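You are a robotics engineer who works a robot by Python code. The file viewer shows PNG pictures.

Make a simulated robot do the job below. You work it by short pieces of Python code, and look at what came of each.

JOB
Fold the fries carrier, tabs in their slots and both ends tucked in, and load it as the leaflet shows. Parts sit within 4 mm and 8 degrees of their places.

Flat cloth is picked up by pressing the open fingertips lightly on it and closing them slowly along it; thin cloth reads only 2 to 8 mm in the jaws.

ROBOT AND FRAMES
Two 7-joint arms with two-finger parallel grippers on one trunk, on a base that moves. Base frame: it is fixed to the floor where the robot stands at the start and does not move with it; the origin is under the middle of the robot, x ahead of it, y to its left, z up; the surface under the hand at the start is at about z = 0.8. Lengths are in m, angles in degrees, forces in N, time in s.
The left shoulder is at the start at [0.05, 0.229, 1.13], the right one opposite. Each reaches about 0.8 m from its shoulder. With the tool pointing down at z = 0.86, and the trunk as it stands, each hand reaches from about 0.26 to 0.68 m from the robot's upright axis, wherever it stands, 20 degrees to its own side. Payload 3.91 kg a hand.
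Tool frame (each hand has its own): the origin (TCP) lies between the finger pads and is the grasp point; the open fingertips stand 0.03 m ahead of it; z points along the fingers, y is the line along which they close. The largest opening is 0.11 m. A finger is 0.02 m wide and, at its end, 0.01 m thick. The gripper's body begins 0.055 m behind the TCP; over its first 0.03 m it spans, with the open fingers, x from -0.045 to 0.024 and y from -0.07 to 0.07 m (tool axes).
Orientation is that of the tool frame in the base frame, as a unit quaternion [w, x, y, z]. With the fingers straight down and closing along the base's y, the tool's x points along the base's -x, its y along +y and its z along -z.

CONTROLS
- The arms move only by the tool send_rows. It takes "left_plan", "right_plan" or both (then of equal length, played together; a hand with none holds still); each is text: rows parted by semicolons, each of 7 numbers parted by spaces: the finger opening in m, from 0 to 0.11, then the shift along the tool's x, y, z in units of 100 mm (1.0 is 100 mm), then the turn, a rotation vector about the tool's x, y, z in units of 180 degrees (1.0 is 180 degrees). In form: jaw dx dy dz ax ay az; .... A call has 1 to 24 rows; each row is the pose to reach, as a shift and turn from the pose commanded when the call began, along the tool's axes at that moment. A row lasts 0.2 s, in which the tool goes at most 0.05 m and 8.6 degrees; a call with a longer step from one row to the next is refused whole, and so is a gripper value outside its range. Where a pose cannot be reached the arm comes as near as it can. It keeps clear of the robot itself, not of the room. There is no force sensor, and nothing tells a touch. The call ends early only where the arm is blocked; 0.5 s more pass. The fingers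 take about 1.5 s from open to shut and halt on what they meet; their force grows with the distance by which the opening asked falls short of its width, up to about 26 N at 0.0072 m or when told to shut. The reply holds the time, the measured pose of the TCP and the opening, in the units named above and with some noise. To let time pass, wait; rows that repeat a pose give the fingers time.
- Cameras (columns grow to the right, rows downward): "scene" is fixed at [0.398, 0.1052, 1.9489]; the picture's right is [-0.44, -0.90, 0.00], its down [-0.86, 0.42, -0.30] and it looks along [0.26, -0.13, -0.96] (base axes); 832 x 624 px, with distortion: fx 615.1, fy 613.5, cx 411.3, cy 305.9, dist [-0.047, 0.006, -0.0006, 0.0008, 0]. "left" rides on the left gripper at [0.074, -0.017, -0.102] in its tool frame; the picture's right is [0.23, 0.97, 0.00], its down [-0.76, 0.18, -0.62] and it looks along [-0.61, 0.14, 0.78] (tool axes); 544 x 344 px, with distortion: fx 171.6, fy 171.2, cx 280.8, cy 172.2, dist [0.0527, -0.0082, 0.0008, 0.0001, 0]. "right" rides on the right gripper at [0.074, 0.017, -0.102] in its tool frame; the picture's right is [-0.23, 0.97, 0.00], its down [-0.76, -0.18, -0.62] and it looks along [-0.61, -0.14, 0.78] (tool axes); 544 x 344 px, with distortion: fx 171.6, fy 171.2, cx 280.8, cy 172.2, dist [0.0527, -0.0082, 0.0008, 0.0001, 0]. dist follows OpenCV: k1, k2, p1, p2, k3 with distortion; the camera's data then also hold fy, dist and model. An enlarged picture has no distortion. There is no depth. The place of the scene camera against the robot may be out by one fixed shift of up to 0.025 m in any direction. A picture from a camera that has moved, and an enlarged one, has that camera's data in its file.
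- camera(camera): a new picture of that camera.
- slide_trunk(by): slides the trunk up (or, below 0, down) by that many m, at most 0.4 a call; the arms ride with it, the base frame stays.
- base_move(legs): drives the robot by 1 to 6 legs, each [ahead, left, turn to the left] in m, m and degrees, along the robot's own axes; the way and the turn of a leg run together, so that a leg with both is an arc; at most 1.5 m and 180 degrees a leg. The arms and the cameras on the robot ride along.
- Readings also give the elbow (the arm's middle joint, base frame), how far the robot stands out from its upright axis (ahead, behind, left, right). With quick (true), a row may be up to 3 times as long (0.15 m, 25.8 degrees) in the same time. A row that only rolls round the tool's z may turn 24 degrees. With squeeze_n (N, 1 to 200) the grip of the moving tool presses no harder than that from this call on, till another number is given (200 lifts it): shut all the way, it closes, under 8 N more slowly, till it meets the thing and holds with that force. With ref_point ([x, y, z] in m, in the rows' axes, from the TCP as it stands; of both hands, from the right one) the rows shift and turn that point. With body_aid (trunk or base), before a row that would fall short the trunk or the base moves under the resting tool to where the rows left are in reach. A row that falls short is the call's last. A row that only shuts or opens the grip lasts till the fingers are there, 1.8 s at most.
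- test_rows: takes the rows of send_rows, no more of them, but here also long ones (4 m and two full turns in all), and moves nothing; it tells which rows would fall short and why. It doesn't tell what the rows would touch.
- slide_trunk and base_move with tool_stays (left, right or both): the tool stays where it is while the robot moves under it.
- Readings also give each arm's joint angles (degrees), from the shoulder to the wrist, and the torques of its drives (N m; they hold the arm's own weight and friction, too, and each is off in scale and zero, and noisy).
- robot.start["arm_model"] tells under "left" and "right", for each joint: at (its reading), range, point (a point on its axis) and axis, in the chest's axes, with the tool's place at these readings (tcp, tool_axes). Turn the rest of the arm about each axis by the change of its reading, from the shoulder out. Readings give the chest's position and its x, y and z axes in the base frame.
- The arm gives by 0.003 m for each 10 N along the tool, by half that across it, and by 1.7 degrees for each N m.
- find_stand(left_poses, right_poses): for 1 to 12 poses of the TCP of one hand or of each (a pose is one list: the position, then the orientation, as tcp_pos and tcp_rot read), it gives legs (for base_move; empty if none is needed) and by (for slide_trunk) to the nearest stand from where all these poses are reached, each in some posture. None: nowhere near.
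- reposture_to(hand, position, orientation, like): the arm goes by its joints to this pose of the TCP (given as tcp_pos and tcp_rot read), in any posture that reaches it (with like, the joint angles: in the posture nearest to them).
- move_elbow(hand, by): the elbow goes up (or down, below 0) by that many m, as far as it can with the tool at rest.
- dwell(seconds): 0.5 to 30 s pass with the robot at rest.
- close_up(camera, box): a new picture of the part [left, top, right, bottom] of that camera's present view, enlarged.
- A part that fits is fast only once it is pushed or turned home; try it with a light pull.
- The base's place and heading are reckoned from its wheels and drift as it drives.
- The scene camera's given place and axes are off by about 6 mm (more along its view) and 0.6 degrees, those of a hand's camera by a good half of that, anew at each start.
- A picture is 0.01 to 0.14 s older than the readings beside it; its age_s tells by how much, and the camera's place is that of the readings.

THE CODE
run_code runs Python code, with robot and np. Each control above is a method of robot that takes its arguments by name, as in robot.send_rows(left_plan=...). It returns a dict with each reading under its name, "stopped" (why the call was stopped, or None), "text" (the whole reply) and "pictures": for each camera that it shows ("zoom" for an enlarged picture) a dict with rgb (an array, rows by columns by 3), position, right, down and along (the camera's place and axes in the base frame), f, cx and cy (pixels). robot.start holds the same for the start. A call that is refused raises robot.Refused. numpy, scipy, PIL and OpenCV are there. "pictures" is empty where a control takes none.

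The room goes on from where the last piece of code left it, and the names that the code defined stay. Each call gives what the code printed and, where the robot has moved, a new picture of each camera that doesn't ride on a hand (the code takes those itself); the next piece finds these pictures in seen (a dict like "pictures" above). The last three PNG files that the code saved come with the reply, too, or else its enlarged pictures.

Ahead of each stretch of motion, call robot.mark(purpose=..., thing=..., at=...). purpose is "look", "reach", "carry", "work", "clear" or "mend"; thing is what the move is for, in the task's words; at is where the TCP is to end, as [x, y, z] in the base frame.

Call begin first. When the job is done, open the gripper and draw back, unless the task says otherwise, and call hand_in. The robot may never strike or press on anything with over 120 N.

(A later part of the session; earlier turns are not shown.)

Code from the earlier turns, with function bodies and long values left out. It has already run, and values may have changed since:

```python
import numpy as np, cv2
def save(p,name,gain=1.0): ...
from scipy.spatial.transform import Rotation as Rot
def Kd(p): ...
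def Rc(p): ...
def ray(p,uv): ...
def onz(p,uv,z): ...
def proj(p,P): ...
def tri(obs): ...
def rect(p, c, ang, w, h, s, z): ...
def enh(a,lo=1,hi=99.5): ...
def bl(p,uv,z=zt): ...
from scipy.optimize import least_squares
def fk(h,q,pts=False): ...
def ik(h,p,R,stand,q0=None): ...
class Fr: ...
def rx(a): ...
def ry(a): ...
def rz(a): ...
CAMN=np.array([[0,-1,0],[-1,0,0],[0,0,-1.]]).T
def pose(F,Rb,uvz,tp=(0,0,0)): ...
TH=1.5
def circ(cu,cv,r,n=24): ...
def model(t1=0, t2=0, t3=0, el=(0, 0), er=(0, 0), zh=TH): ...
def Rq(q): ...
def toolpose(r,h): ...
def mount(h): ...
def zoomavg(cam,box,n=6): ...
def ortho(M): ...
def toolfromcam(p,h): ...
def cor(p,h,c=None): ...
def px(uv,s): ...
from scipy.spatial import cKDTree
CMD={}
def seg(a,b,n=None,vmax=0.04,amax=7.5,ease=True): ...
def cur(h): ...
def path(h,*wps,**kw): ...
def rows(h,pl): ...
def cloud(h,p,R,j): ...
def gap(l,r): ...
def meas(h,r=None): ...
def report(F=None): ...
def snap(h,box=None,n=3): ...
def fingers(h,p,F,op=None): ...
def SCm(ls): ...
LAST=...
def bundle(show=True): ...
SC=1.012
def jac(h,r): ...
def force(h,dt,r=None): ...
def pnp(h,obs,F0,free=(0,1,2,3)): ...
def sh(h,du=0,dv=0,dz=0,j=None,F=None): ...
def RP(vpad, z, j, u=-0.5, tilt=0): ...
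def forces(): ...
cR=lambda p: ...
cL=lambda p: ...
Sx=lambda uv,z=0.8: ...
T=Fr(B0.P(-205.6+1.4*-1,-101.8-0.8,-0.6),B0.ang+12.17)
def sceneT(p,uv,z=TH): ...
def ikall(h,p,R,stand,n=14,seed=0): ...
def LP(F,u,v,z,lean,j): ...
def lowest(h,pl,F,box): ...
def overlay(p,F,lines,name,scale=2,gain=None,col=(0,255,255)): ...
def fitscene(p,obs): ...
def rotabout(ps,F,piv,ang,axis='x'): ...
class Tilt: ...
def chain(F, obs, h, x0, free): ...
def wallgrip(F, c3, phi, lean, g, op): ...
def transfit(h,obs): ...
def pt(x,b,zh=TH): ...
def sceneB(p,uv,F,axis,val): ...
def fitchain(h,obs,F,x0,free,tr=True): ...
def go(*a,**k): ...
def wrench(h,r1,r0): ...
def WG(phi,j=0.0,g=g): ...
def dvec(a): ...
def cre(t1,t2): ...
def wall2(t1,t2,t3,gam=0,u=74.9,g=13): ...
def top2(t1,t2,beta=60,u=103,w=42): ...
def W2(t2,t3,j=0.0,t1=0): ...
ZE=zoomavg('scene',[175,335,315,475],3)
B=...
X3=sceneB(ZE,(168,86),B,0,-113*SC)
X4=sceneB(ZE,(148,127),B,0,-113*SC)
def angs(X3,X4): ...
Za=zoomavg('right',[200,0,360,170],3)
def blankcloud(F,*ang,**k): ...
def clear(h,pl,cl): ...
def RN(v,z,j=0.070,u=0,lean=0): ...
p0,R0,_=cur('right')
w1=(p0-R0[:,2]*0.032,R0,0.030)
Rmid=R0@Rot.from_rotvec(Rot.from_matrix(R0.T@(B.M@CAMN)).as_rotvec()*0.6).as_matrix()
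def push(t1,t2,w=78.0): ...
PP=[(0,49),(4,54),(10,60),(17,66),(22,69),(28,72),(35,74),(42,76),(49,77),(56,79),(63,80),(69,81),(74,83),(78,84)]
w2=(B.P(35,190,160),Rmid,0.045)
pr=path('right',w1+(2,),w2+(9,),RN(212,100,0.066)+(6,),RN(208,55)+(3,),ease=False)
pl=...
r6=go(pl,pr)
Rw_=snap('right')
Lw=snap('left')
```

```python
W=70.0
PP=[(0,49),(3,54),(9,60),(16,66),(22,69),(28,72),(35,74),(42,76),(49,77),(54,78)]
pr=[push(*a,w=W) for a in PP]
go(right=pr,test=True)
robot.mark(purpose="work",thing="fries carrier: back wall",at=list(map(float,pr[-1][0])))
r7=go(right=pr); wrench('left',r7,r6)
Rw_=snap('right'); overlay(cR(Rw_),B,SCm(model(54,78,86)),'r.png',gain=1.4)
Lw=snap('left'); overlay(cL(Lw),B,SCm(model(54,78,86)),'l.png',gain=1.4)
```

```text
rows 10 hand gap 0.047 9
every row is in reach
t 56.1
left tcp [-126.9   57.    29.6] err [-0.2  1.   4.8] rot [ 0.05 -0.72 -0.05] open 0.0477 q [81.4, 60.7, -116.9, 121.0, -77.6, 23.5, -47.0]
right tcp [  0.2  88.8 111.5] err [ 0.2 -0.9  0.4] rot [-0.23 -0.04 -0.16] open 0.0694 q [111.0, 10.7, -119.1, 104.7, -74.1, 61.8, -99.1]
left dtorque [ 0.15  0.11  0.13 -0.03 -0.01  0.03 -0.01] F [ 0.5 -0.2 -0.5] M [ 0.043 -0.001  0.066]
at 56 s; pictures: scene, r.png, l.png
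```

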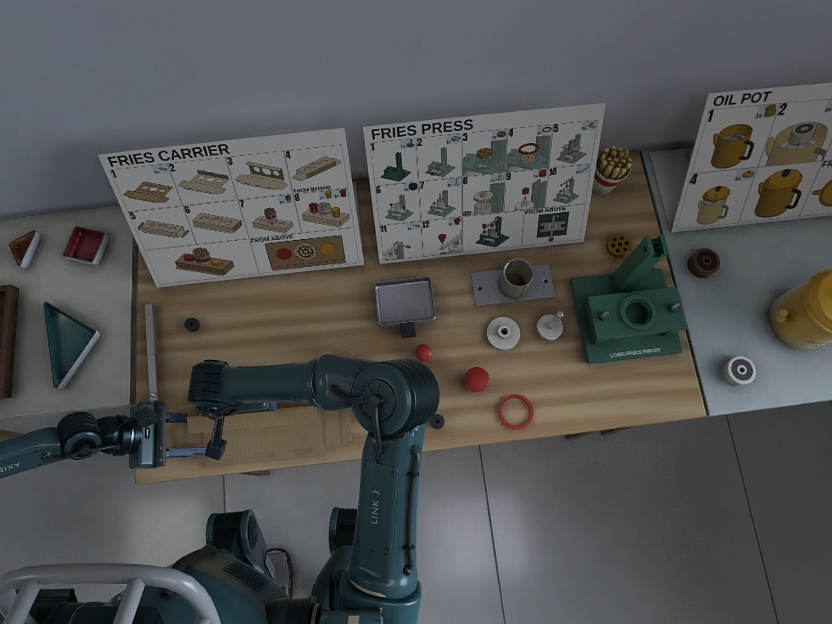

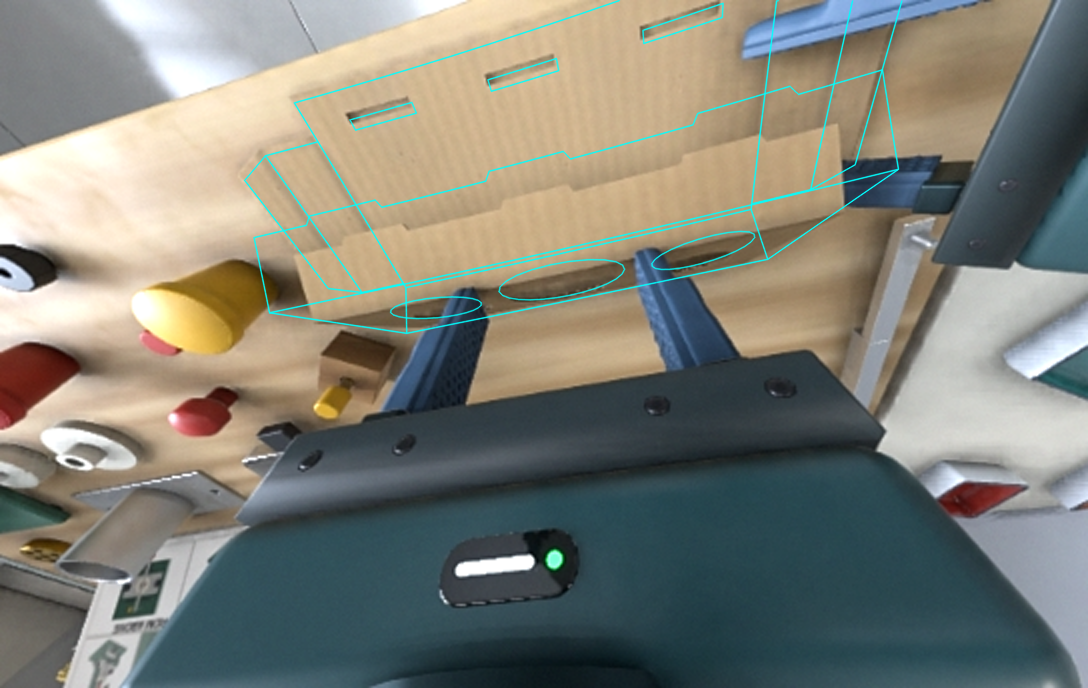

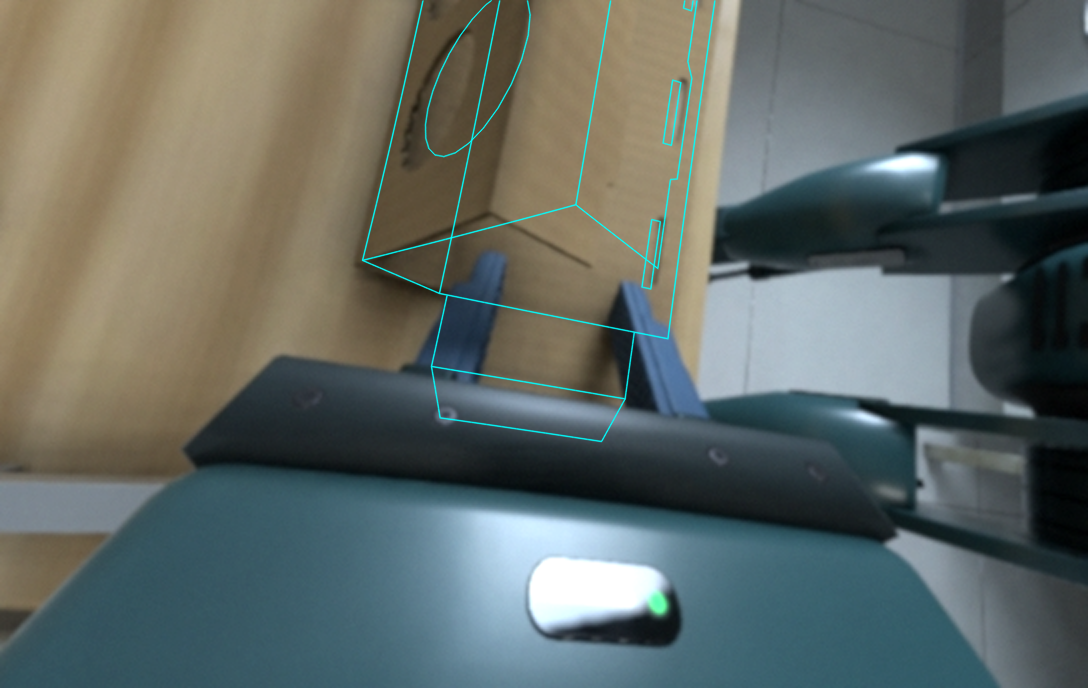

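```python
obs=[(Rw_,px(a,2),b) for a,b in [((296,254),(3,113,30.6)),((314,318),(3,113,0)),((836,124),(3,-113,30.6)),((845,207),(3,-113,0)),((294,101),(0,113,0)),((346,113),(0,91,11.6)),((413,106),(0,57,16)),((486,74),(0,17,11.6)),((557,64),(0,-17,16)),((640,27),(0,-57,11.6))]]
a_,s_=fitchain('right',obs,B,[40,90,86],[0,1,2]); print(a_)
obs=[(Lw,px(a,2),b) for a,b in [((492,213),(3,-113,0)),((591,267),(3,-113,30.6)),((362,261),(2,-113,0)),((663,217),(0,-57,11.6)),((685,78),(0,17,11.6))]]
print(fitchain('left',obs,B,[40,90,86],[0,1,2]))
t,R=toolfromcam(Rw_,'right'); tip=B.inv(t+R@np.array([0.01,0,0.03]))-s_; c2,c3_=cre(a_[0],a_[1]); print(tip,c2,c3_,'w',(tip-c2)@dvec(a_[0]+a_[1]),'n',(tip-c2)@dvec(a_[0]+a_[1]-90))
Za=zoomavg('right',[130,40,440,190],3); overlay(cR(Za),B,[],'a0.png')
```

```text
res [ 3.3  2.9  1.9  5.4 -0.5 -5.4  0.9 -1.9 -2.4 -4.7  2.5  2.6  0.9  2.9 -1.9  1.  -3.   2.3 -2.3 -2.5  0.4 -0.7 -1.9] sd [0.11 0.11 0.42 0.76 0.82 0.59] shift [ 1.2 -2.  -2.9]
[ 16.0111 112.0241  85.7814]
res [ 2.4  1.6 -1.7 -6.2 -3.1  6.   2.1 -1.5 -0.7  1.5  1.4 -0.9 -1.2] sd [0.23 0.18 0.32 0.85 0.88 0.76] shift [ 4.2 -2.7 -1.8]
(array([  7.5356, 120.4901,  81.8891]), array([ 4.2376, -2.6766, -1.7591]))
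[-0.5929 81.1247 83.6232] [  0.     138.6233  10.9332] [ 0.     82.246  83.0015] w 92.68057227409572 n -0.500142927459638
at 56 s; pictures: a0.png
```

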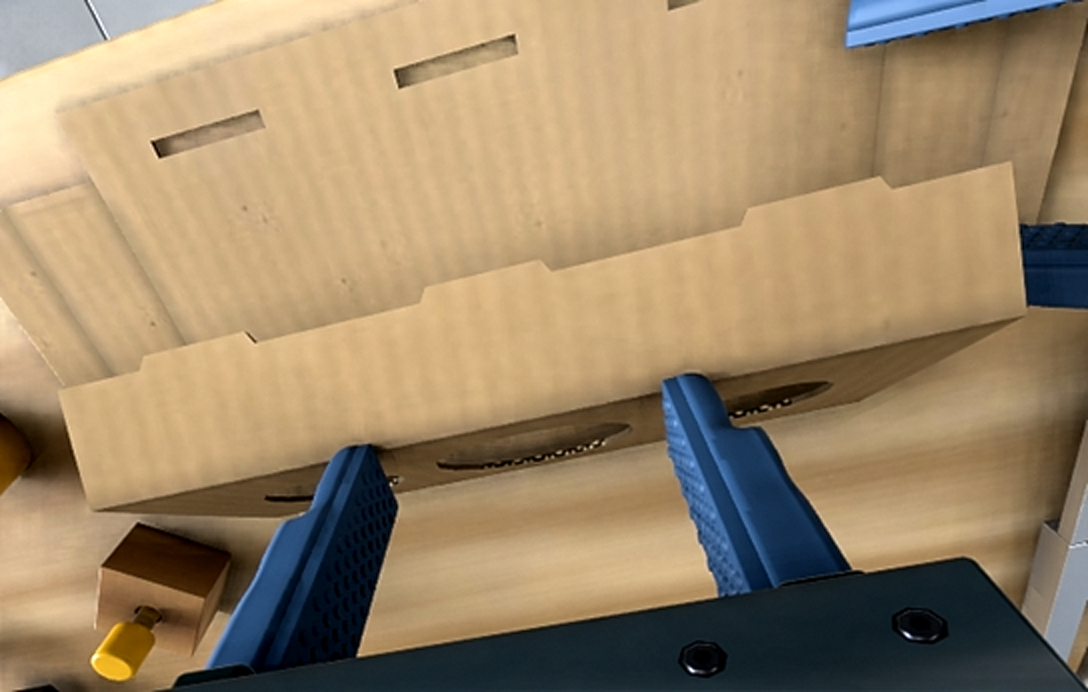

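```python
def corner(t1,t2,back=0,dz=0):
    c2,c3_=cre(t1,t2); return RN(c3_[1]-10+back,c3_[2]-1.0+dz)
print(B.inv(CMD['right'][0]),B.inv(corner(14,114,8)[0]))
pr=[corner(12,119,5),corner(10,125,2),corner(8,131),corner(7,136)]
robot.mark(purpose="work",thing="fries carrier: top panel",at=list(map(float,pr[-1][0])))
r8=go(right=pr)
Rw_=snap('right'); overlay(cR(Rw_),B,SCm(model(7,136,86)),'r.png',gain=1.4)
Lw=snap('left'); overlay(cL(Lw),B,SCm(model(7,136,86)),'l.png',gain=1.4)
```

```text
[ -0.      89.6819 111.0907] [  0.      90.6011 110.8767]
t 57.4
left tcp [-127.    57.    29.6] err [-0.3  1.   4.8] rot [ 0.05 -0.72 -0.05] open 0.0477 q [81.4, 60.7, -117.0, 121.0, -77.6, 23.5, -47.0]
right tcp [-1.5 65.6 90.2] err [-1.5 -1.   0.5] rot [-0.23 -0.04 -0.04] open 0.0694 q [109.8, 9.7, -120.9, 108.8, -77.9, 58.8, -93.6]
at 57 s; pictures: scene, r.png, l.png
```

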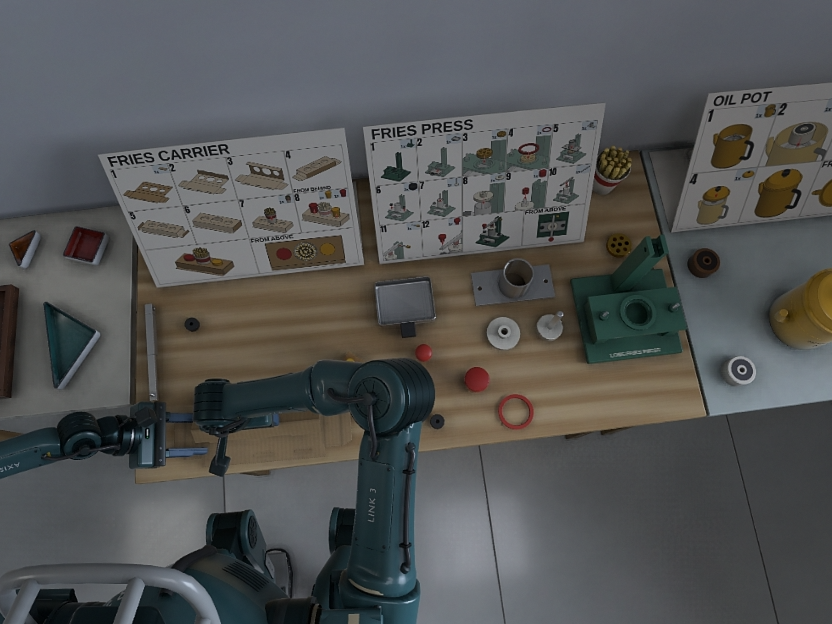

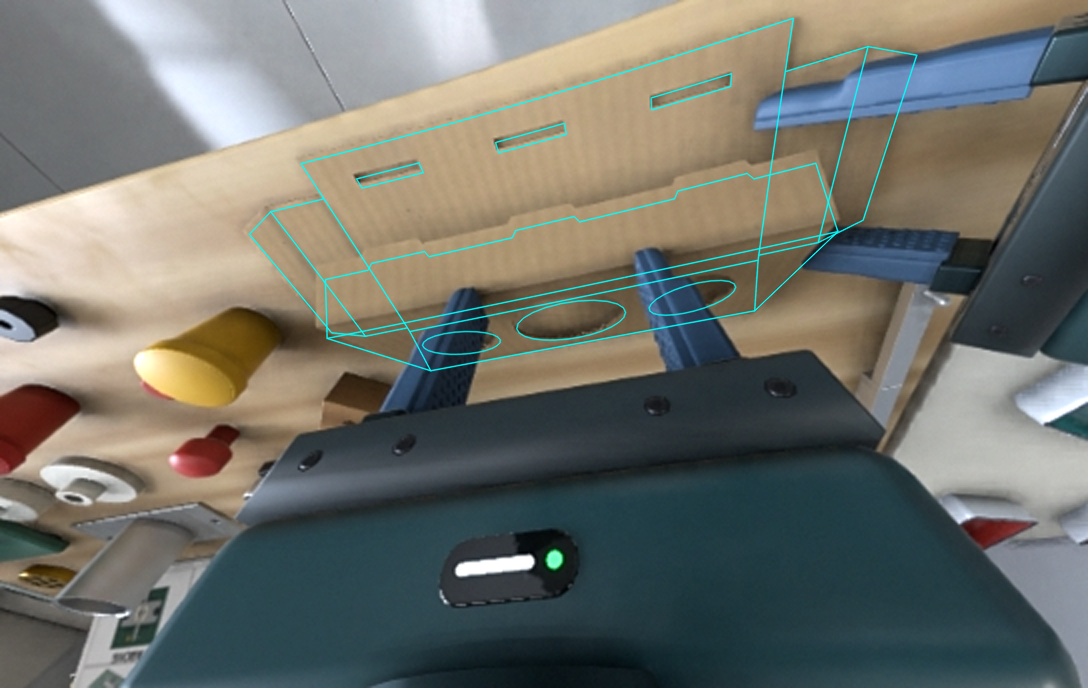

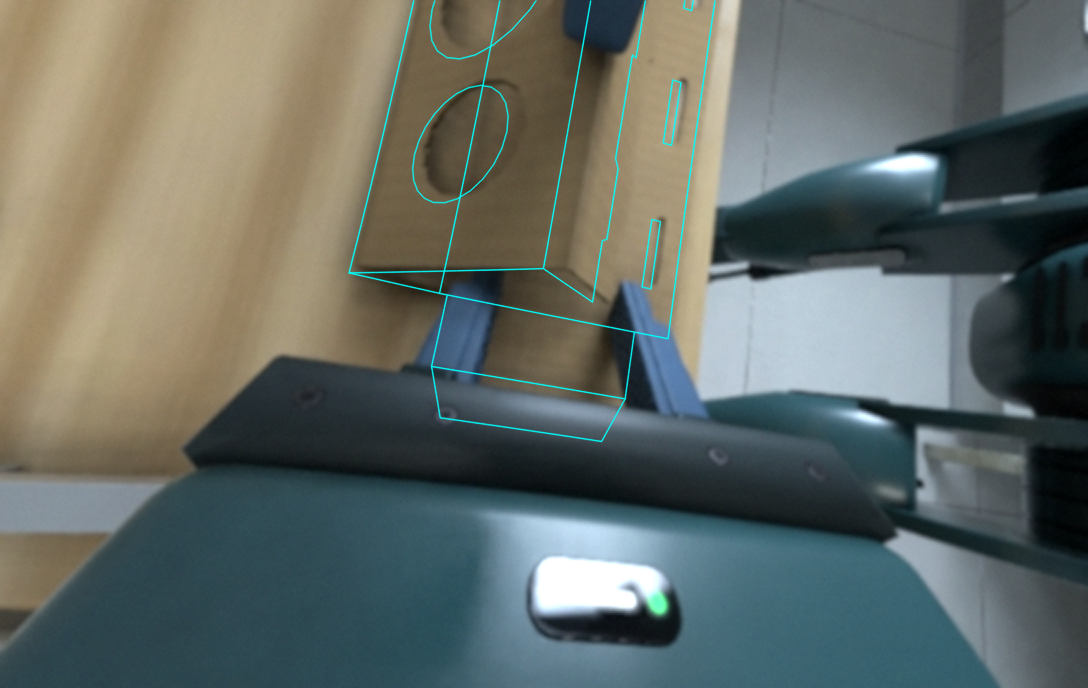

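```python
Za=zoomavg('right',[140,60,300,190],3); overlay(cR(Za),B,[],'a0.png')
Zb=zoomavg('right',[290,20,450,170],3); overlay(cR(Zb),B,[],'a1.png')
Zl=zoomavg('left',[165,60,345,180],3); overlay(cL(Zl),B,[],'a2.png')
```

```text
at 57 s; pictures: a0.png, a1.png, a2.png
```

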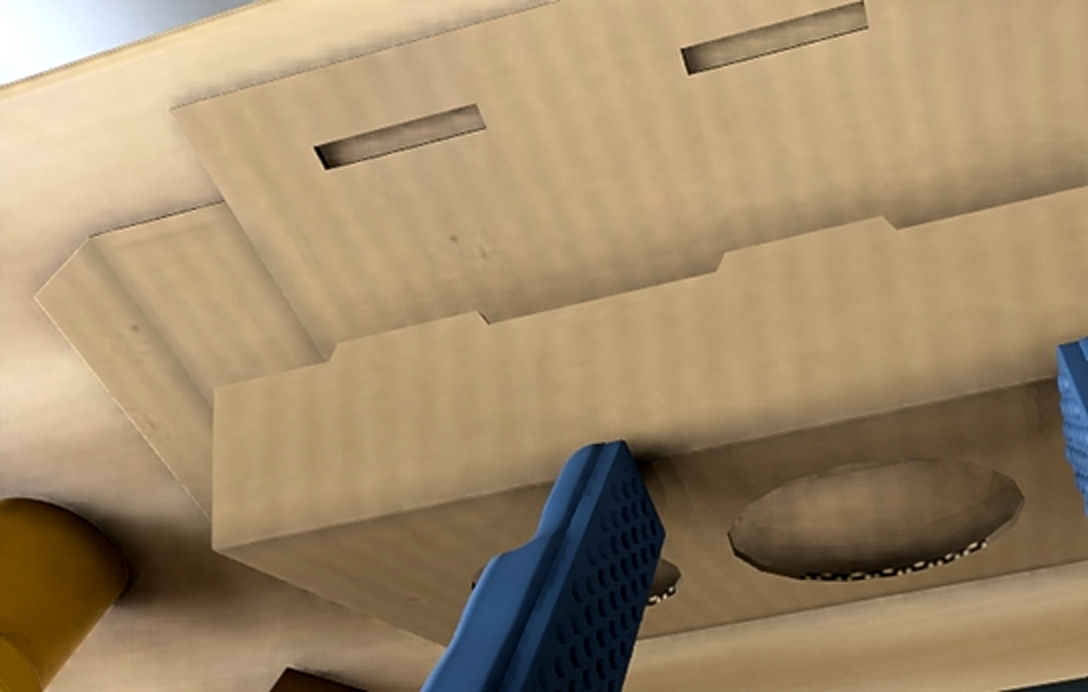

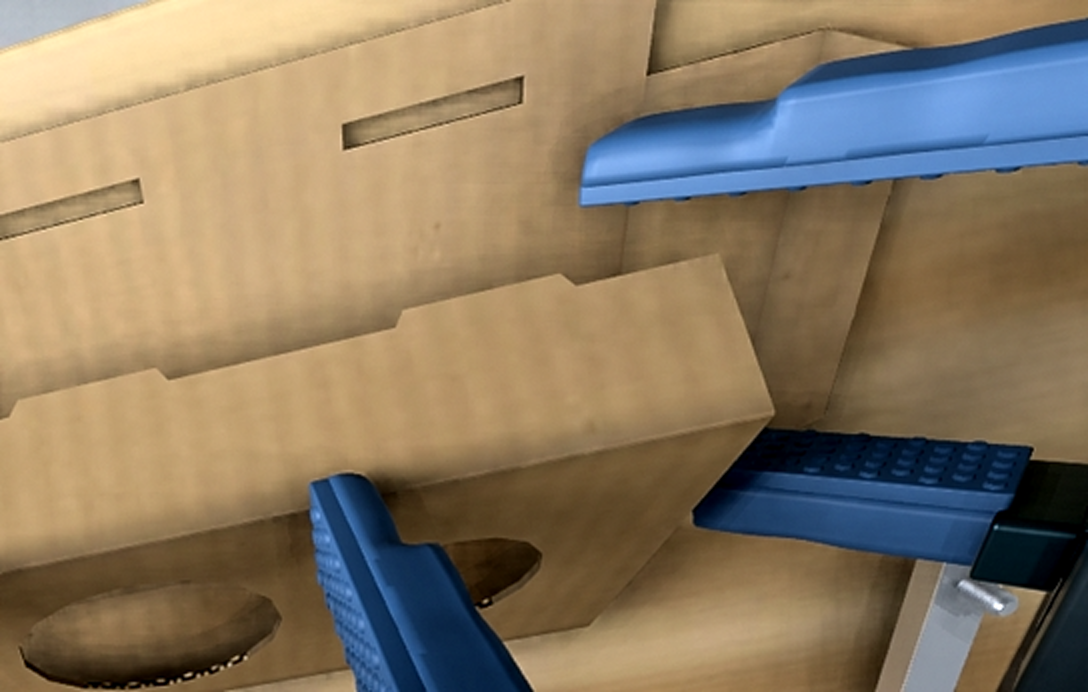

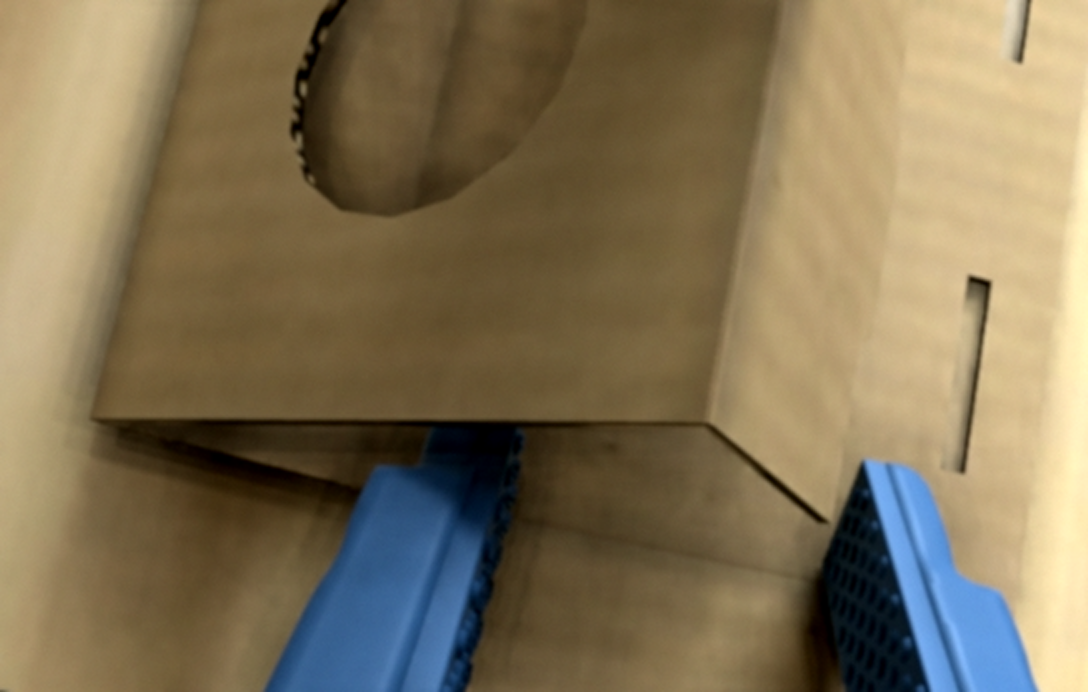

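```python
ZH=0.8; TK=1.6
def pt(x,b):
    # b=(panel,u,w[,side]) side +1 inner face, -1 outer face
    a=np.cumsum(x)
    if b[0]==0: return np.array([b[1]*SC,b[2]*SC,TK])
    c=[np.array([0,104.5*SC,ZH])]; c.append(c[0]+33.8*SC*dvec(a[0])); c.append(c[1]+90.4*SC*dvec(a[1]))
    s=b[3] if len(b)>3 else -1
    return c[b[0]-1]+np.array([b[1]*SC,0,0])+b[2]*SC*dvec(a[b[0]-1])+((TK if s>0 else 0)-ZH)*dvec(a[b[0]-1]+90)
def fitchain(h,obs,F,x0,free,prior=(3,3,2)):
    def mk(y): x=np.array(x0,float); x[list(free)]+=y[4:]; return x
    def f(y):
        r=[(proj(cor(p,h),F.P(*(rz(y[3])@pt(mk(y),b)+y[:3])))[0]-uv)/p['f']/0.002 for p,uv,b in obs]
        return np.concatenate(r+[y[:3]/np.array(prior)])
    s=least_squares(f,np.zeros(4+len(free))); print('res',np.round(s.fun,1),'\nsd',np.round(np.sqrt(np.diag(np.linalg.inv(s.jac.T@s.jac))),2),'shift',np.round(s.x[:4],1))
    return mk(s.x),Fr(F.P(*s.x[:3]),F.ang+s.x[3])
obs=[(Za,px(a,2),b) for a,b in [((171,109),(0,113,0)),((314,147),(0,91,11.6)),((327,169),(0,91,16)),((476,104),(0,57,11.6)),((486,128),(0,57,16)),((681,49),(0,17,11.6)),((689,74),(0,17,16)),((214,388),(3,113,30.6)),((213,548),(3,113,0)),((338,343),(3,88,33.8)),((477,311),(3,60,33.8)),((723,253),(3,14,33.8)),((882,215),(3,-14,33.8))]]
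obs+=[(Zb,px(a,2),b) for a,b in [((343,124),(0,-57,11.6)),((343,150),(0,-57,16)),((523,76),(0,-91,11.6)),((523,103),(0,-91,16)),((719,254),(3,-113,30.6)),((774,412),(3,-113,0)),((403,310),(3,-60,33.8)),((560,273),(3,-88,33.8)),((592,624),(2,-113,0))]]
for ZH in (0.8,1.6):
    a_,Fv=fitchain('right',obs,B,[15,130,86],[0,1,2]); print(ZH,a_)
ZH=0.8
t,R=toolfromcam(Za,'right'); print('tip',Fv.inv(t+R@np.array([0.01,0,0.03])),pt(a_,(3,0,0)),pt(a_,(3,0,33.8)))
```

```text
res [ 0.6 -0.1 -0.4 -0.4 -0.3  0.7  0.4 -0.7  0.9 -0.  -0.4 -0.3 -0.3  0.7  0.3  0.3  0.4 -0.8 -1.2  0.8  0.1  0.2  0.4  0.3  0.8  0.6 -1.  -0.4 -0.
  0.   0.6 -0.9 -0.3 -0.  -0.4 -0.4 -0.6 -1.  -0.   0.2  1.8 -0.1 -1.9  2.4  0.  -0.4 -0. ] 
sd [0.08 0.08 0.27 0.04 0.67 0.62 0.41] shift [ 0.1 -1.2 -0.  -0.5]
0.8 [ 13.9637 132.7898  83.1524]
res [ 0.6 -0.1 -0.4 -0.4 -0.3  0.7  0.4 -0.7  0.9 -0.  -0.4 -0.4 -0.4  0.6  0.4  0.4  0.7 -0.7 -1.2  0.8  0.1  0.2  0.4  0.3  0.8  0.6 -1.  -0.5 -0.1
 -0.1  0.6 -1.  -0.3 -0.2 -0.4 -0.5 -0.6 -1.  -0.   0.1  1.8 -0.2 -2.4  3.4  0.  -0.4 -0. ] 
sd [0.08 0.08 0.27 0.04 0.69 0.63 0.4 ] shift [ 0.1 -1.2 -0.1 -0.4]
1.6 [ 10.8986 135.5284  83.3723]
tip [-1.6052 57.1978 60.3127] [ 0.     62.5081 58.3747] [ 0.     40.4295 32.2488]
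at 57 s; pictures: none, as the robot has not moved
```

```python
LEAN=-41
def web(t1,t2,depth,j,F=None,u=38.0,lean0=None,th0=90):
    # tool axis through the top's centre line; depth = how far the tip centre is past the panel
    F=F or B; th=t1+t2
    c=pt([t1,t2,0],(2,0,45.1,1))-0.8*dvec(th+90)+[u,0,0]
    return pose(F,rx((LEAN if lean0 is None else lean0)+th-th0)@CAMN,c,(0,0,30-depth))+(j,)
pr=[corner(11,129,4,0),corner(9,121,3,0.5),corner(7,113,2,0.5),corner(5,105,1,1),corner(3,97,0,2),corner(1,91,0,6)]
pre=web(0,90,-36,0.046)
a0=pr[-1]; mid=(B.P(22,172,124),B.M@rx(-18)@CAMN,0.056)
pr+=seg(a0,mid,3,ease=False)+seg(mid,pre,4,ease=False)
go(right=pr,test=True)
for th in (83,95): print(clear('right',pr[5:],blankcloud(B,0,th,86)))
tst=[web(0,90,12,0.046)]+[web(t1,t2,12,0.02) for t1,t2 in ((20,90),(45,90),(70,88),(100,72),(120,58),(90,90))]
go(right=pr+tst,test=True)
```

```text
rows 13 hand gap 0.048 0
every row is in reach
[2. 3. 4. 7. 3. 3. 5. 6.]
[ 6.  7. 13. 22. 22. 22. 22. 23.]
rows 20 hand gap 0.048 0
every row is in reach
at 57 s; pictures: scene
```

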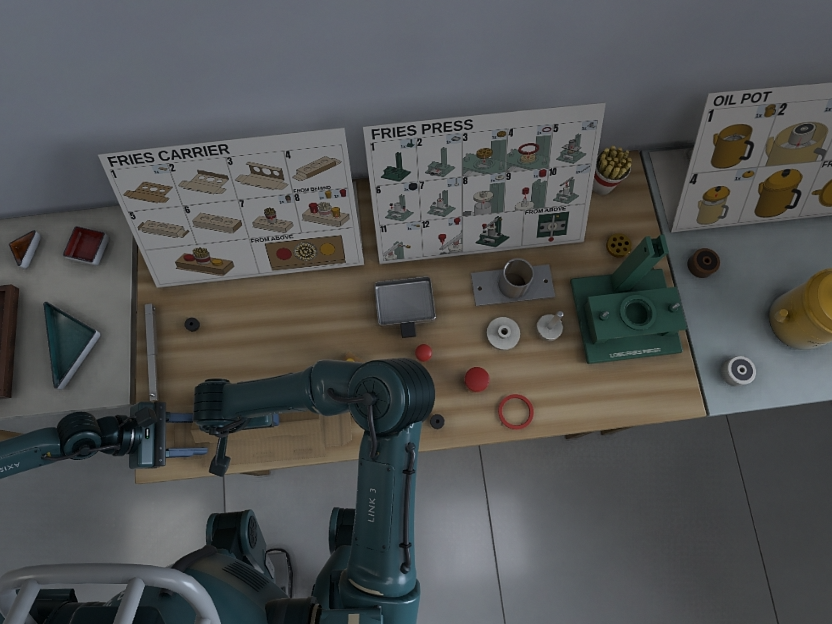

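```python
pr=[corner(11,129,4,0),corner(9,121,3,0.5),corner(7,113,2,0.5),corner(5,105,1,1),corner(3,97,0,2),corner(1,91,0,8)]
pre=web(0,90,-42,0.046)
a0=pr[-1]; mid=(B.P(22,180,128),B.M@rx(-18)@CAMN,0.056)
pr+=seg(a0,mid,3,ease=False)+seg(mid,pre,4,ease=False)
robot.mark(purpose="reach",thing="fries carrier: top panel",at=list(map(float,pr[-1][0])))
r9=go(right=pr)
Rw_=snap('right'); overlay(cR(Rw_),B,SCm(model(0,90,84)),'r.png',gain=1.4)
Lw=snap('left'); overlay(cL(Lw),B,SCm(model(0,90,84)),'l.png',gain=1.4)
```

```text
t 60.4
left tcp [-127.1   57.1   29.6] err [-0.5  1.1  4.8] rot [ 0.08 -0.61  0.06] open 0.0477 q [81.5, 60.7, -116.9, 121.1, -77.6, 23.6, -46.9]
right tcp [ 37.4 186.7  99.5] err [-0.6 -0.5 -1.3] rot [-0.38 -0.1  -0.16] open 0.0459 q [86.4, -7.0, -114.2, 28.1, -49.8, 111.9, -148.7]
at 60 s; pictures: scene, r.png, l.png
```

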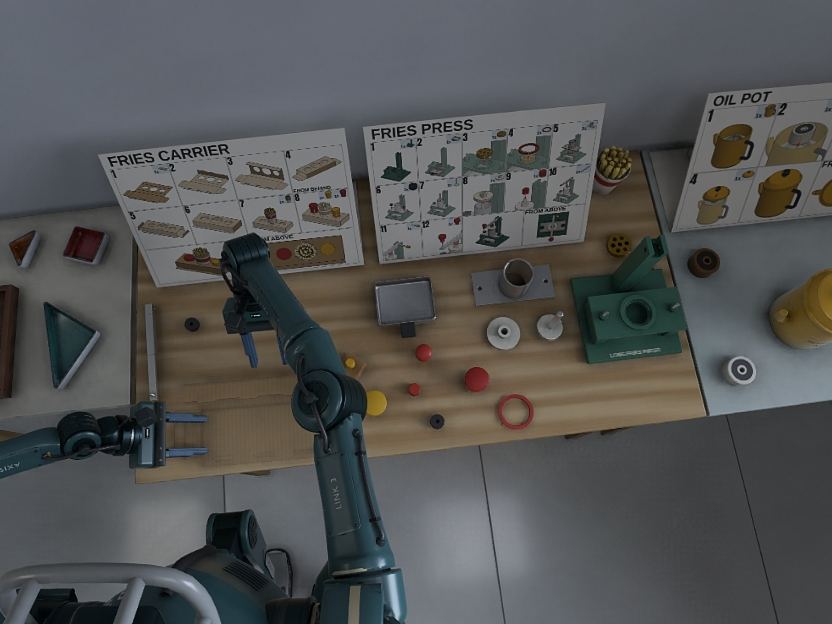

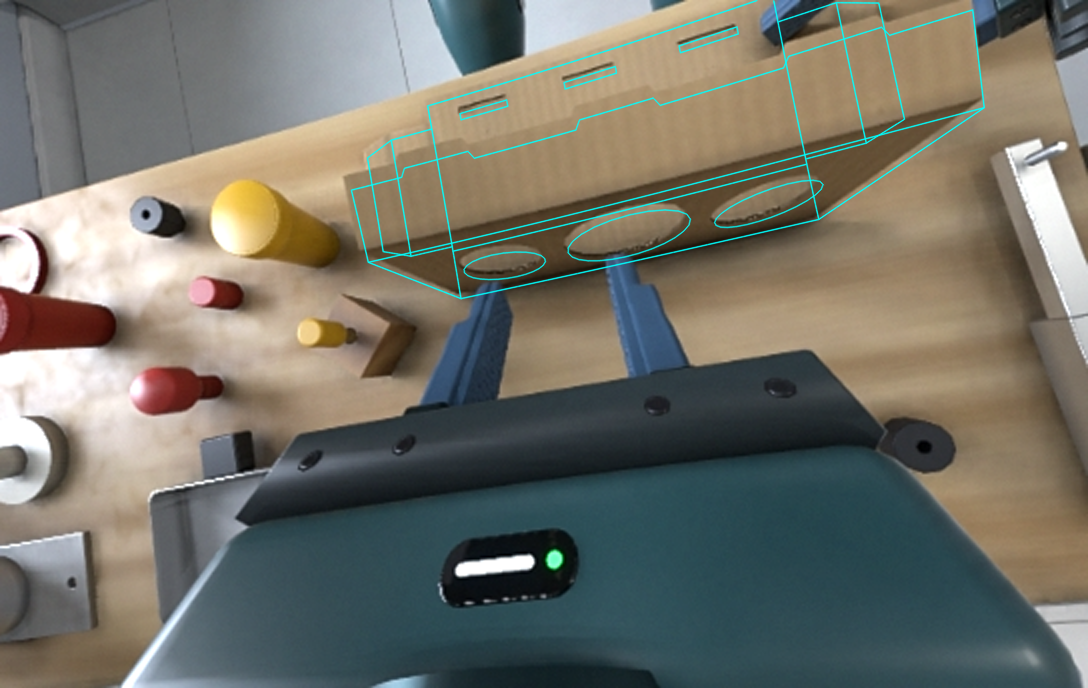

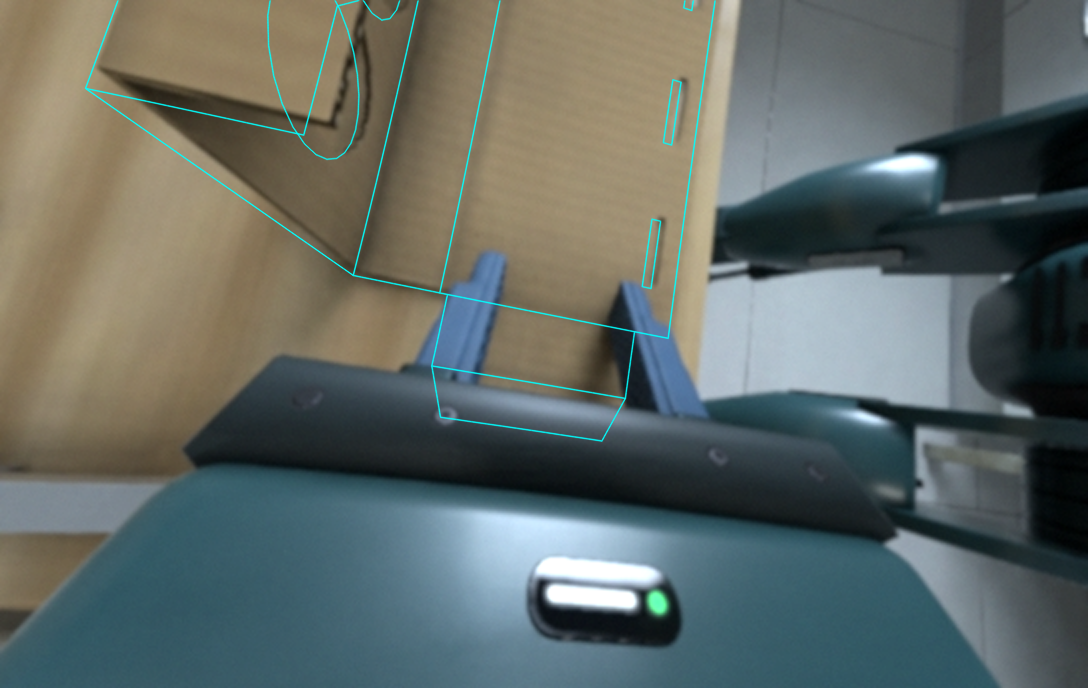

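```python
Za=zoomavg('right',[165,35,350,160],3); overlay(cR(Za),B,[],'a0.png')
Zb=zoomavg('right',[320,0,505,130],3); overlay(cR(Zb),B,[],'a1.png')
```

```text
at 60 s; pictures: a0.png, a1.png
```

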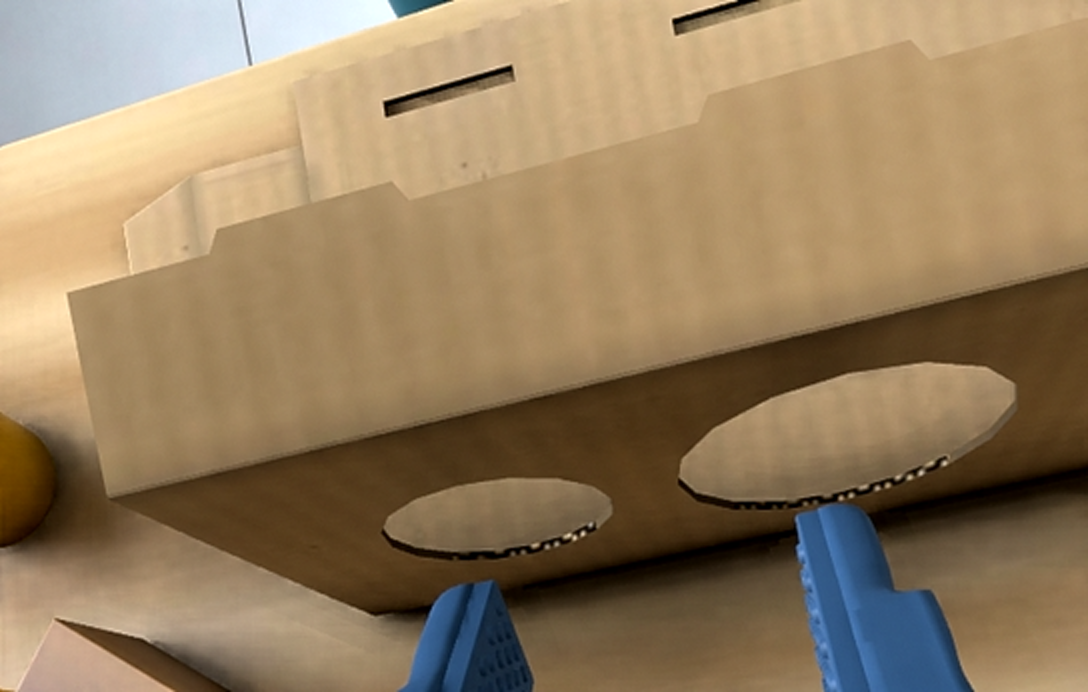

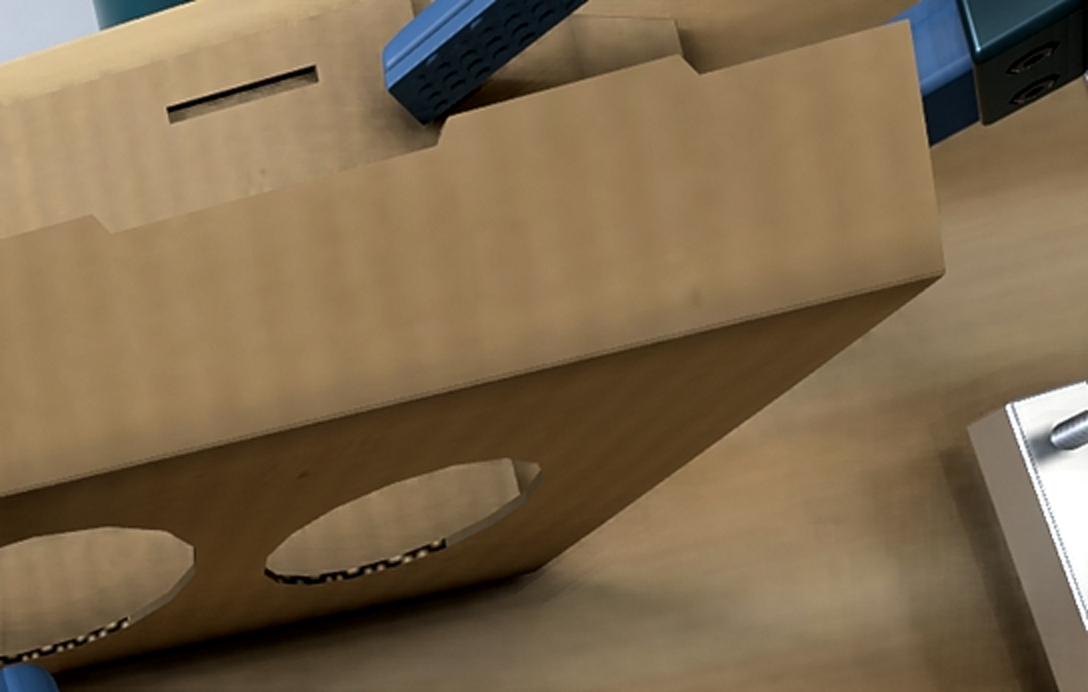

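```python
obs=[(Za,px(a,2),b) for a,b in [((384,102),(0,91,11.6)),((386,118),(0,91,16)),((513,65),(0,57,11.6)),((514,81),(0,57,16)),((672,20),(0,17,11.6)),((675,36),(0,17,16)),((67,294),(3,113,30.6)),((108,496),(3,113,0)),((217,230),(3,88,33.8)),((392,182),(3,60,33.8)),((708,95),(3,14,33.8)),((911,40),(3,-14,33.8)),((374,614),(2,113,0))]]
obs+=[(Zb,px(a,2),b) for a,b in [((167,108),(0,-57,11.6)),((169,124),(0,-57,16)),((316,64),(0,-91,11.6)),((318,80),(0,-91,16)),((908,20),(3,-113,30.6)),((944,270),(3,-113,0)),((448,118),(3,-60,33.8)),((680,55),(3,-88,33.8)),((541,570),(2,-113,0))]]
a_,Fv=fitchain('right',obs,B,[0,90,86],[0,1,2]); print(a_)
t,R=toolfromcam(Za,'right'); print('cam tcp vs cmd',B.inv(t)-B.inv(CMD['right'][0]))
for u in (0,66): print(u,'hole in tool frame',(Fv.P(*(pt(a_,(2,u,45.1,1))-0.8*dvec(a_[0]+a_[1]+90)))-t)@R*1000)
```

```text
res [ 0.4 -0.1  0.7  0.1  0.5 -0.2  1.4  0.2  0.3 -0.5  0.4  0.1  0.8  0.1  0.  -0.9 -1.3  1.  -0.4  0.7 -1.9  1.3 -0.5  0.6  1.5  0.1 -0.1 -0.7  0.7
 -0.   0.3 -0.2  1.2  0.7  0.1 -0.6  0.4 -0.9 -0.6  0.1  0.8 -0.7 -2.5  0.1  0.  -1.1 -0.3] 
sd [0.1  0.25 0.3  0.04 0.56 0.69 0.38] shift [ 0.  -3.2 -0.6 -0.6]
[ 2.2459 88.1978 84.2763]
cam tcp vs cmd [-1.0005 -1.7648 -1.535 ]
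0 hole in tool frame [ 2.4838 35.4038 71.5784]
66 hole in tool frame [  2.7429 -31.3871  71.877 ]
at 60 s; pictures: none, as the robot has not moved
```

```python
FR=Fr(Fv.o+(CMD['right'][0]-t),Fv.ang)
A0=a_.copy(); TH0=A0[0]+A0[1]
def WB(t1,t2,depth=20,j=0.0,F=None): return web(t1,t2,depth,j,F or FR,th0=TH0)
print((WB(A0[0],A0[1],-42)[0]-CMD['right'][0])@CMD['right'][1]*1000)
pr=[WB(A0[0],A0[1],d,0.046) for d in (-34,-20,-5,10,20)]
robot.mark(purpose="reach",thing="fries carrier: top panel",at=list(map(float,pr[-1][0])))
r10=go(right=pr)
Za=zoomavg('right',[165,60,400,210],3); overlay(cR(Za),Fv,SCm(model(*A0)),'a0.png')
Lw=snap('left'); overlay(cL(Lw),B,SCm(model(*A0)),'l.png',gain=1.4)
```

```text
[ 3.1755 -2.9042 -0.2663]
t 61.9
left tcp [-125.6   57.1   30.7] err [1.  1.1 5.9] rot [-0.03 -0.66 -0.09] open 0.0477 q [83.1, 61.0, -117.8, 121.8, -77.2, 23.8, -46.6]
right tcp [ 40.7 141.9  56.1] err [ 0.2 -2.4 -0.2] rot [-0.15 -0.16 -0.17] open 0.0459 q [87.4, 2.3, -117.0, 51.4, -47.3, 98.9, -140.0]
at 62 s; pictures: scene, a0.png, l.png
```

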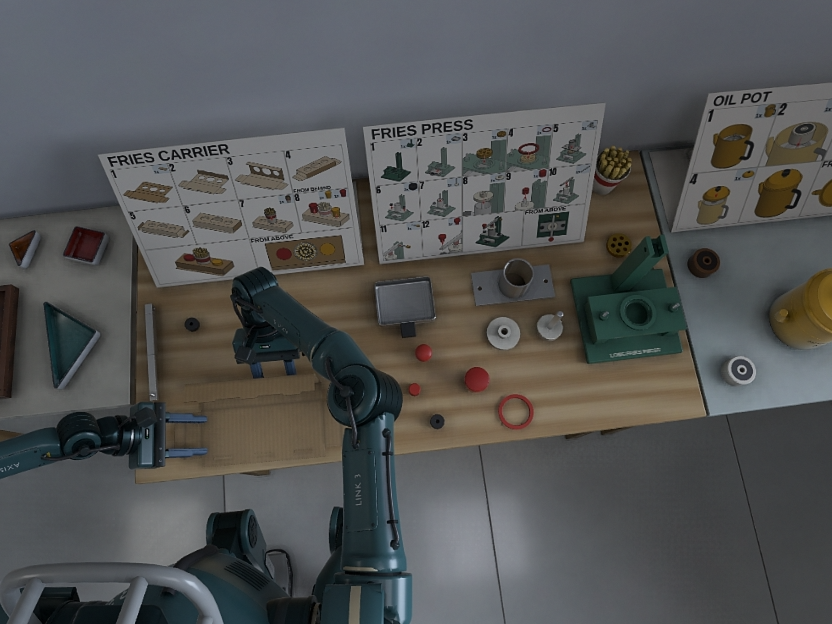

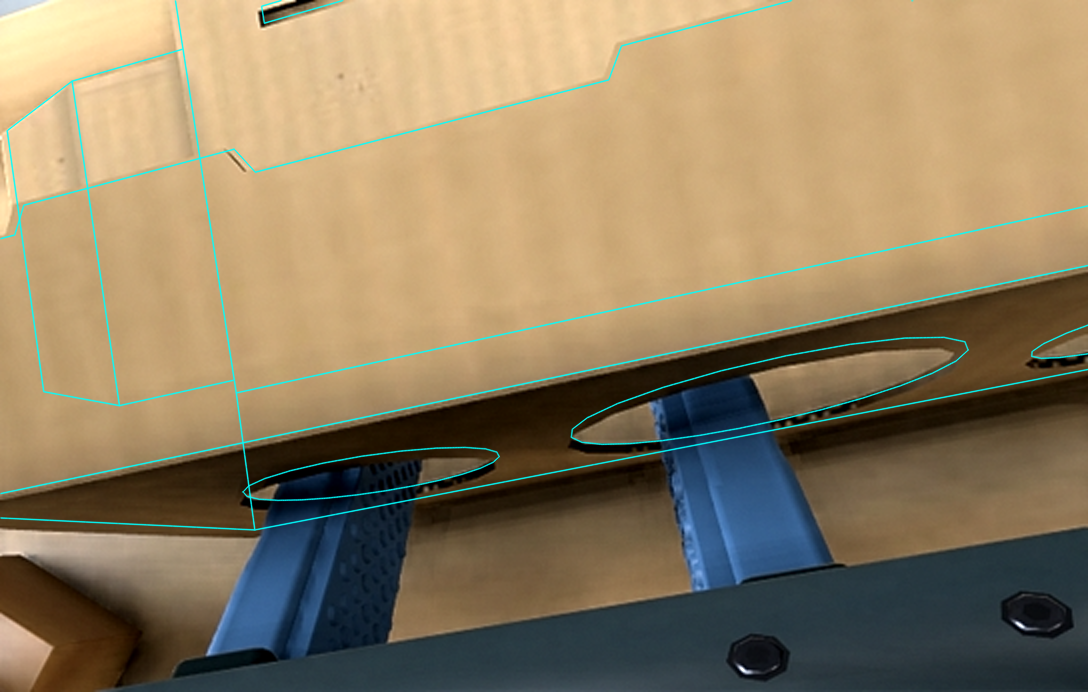

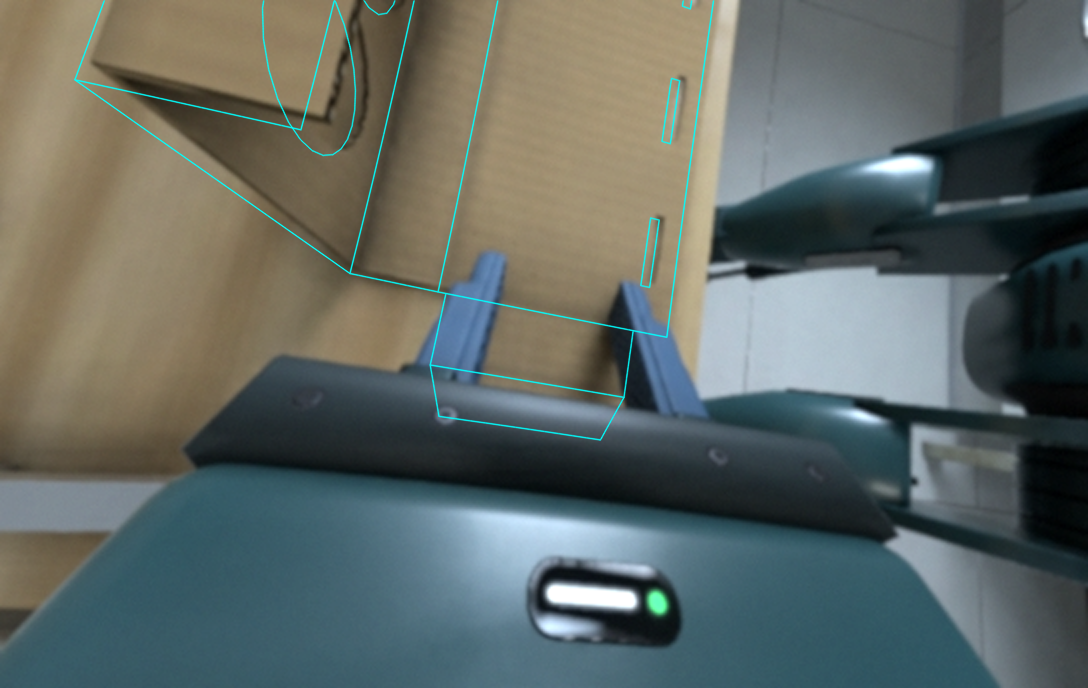

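```python
FR=Fr(FR.P(1.0,0,0),FR.ang)
r11=go(right=[WB(A0[0],A0[1],20,0.030),WB(A0[0],A0[1],20,0.0)])
PP=[(5,89),(11,90.5),(17,92),(23,93),(30,94),(37,94),(44,94),(51,94),(58,93),(65,92),(71,92),(76,93),(79,94)]
pr=[WB(*a) for a in PP]
go(right=pr,test=True)
if 0.017<LAST['right_opening']<0.027:
    robot.mark(purpose="work",thing="fries carrier: back wall",at=list(map(float,pr[-1][0])))
    r12=go(right=pr); wrench('left',r12,r11)
Rw_=snap('right'); overlay(cR(Rw_),B,SCm(model(79,94,84)),'r.png',gain=1.4)
Lw=snap('left'); overlay(cL(Lw),B,SCm(model(79,94,84)),'l.png',gain=1.4)
```

```text
t 62.7
left tcp [-125.5   57.1   30.7] err [1.1 1.1 5.9] rot [ 0.05 -0.72 -0.05] open 0.0477 q [83.0, 61.0, -117.8, 121.8, -77.2, 23.8, -46.6]
right tcp [ 41.3 143.1  55.6] err [-0.2 -1.2 -0.7] rot [-0.15 -0.16 -0.17] open 0.0223 q [87.4, 2.3, -116.9, 51.0, -47.3, 99.2, -140.2]
rows 13 hand gap 0.089 9
every row is in reach
t 65.7
left tcp [-124.5   57.5   29.5] err [2.1 1.5 4.7] rot [ 0.08 -0.86 -0.04] open 0.0477 q [82.9, 60.8, -117.7, 121.8, -77.0, 23.6, -46.8]
right tcp [41.2 58.9 48.3] err [ 0.6  0.4 -0.1] rot [-0.11  0.2  -0.8 ] open 0.0217 q [104.7, 4.2, -134.5, 131.3, -142.7, 77.8, -37.9]
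left dtorque [ 0.13  1.26 -0.39 -0.88 -0.18  0.26 -0.03] F [ 3.8 -0.1 -0.3] M [-0.061 -0.017 -0.025]
at 66 s; pictures: scene, r.png, l.png
```

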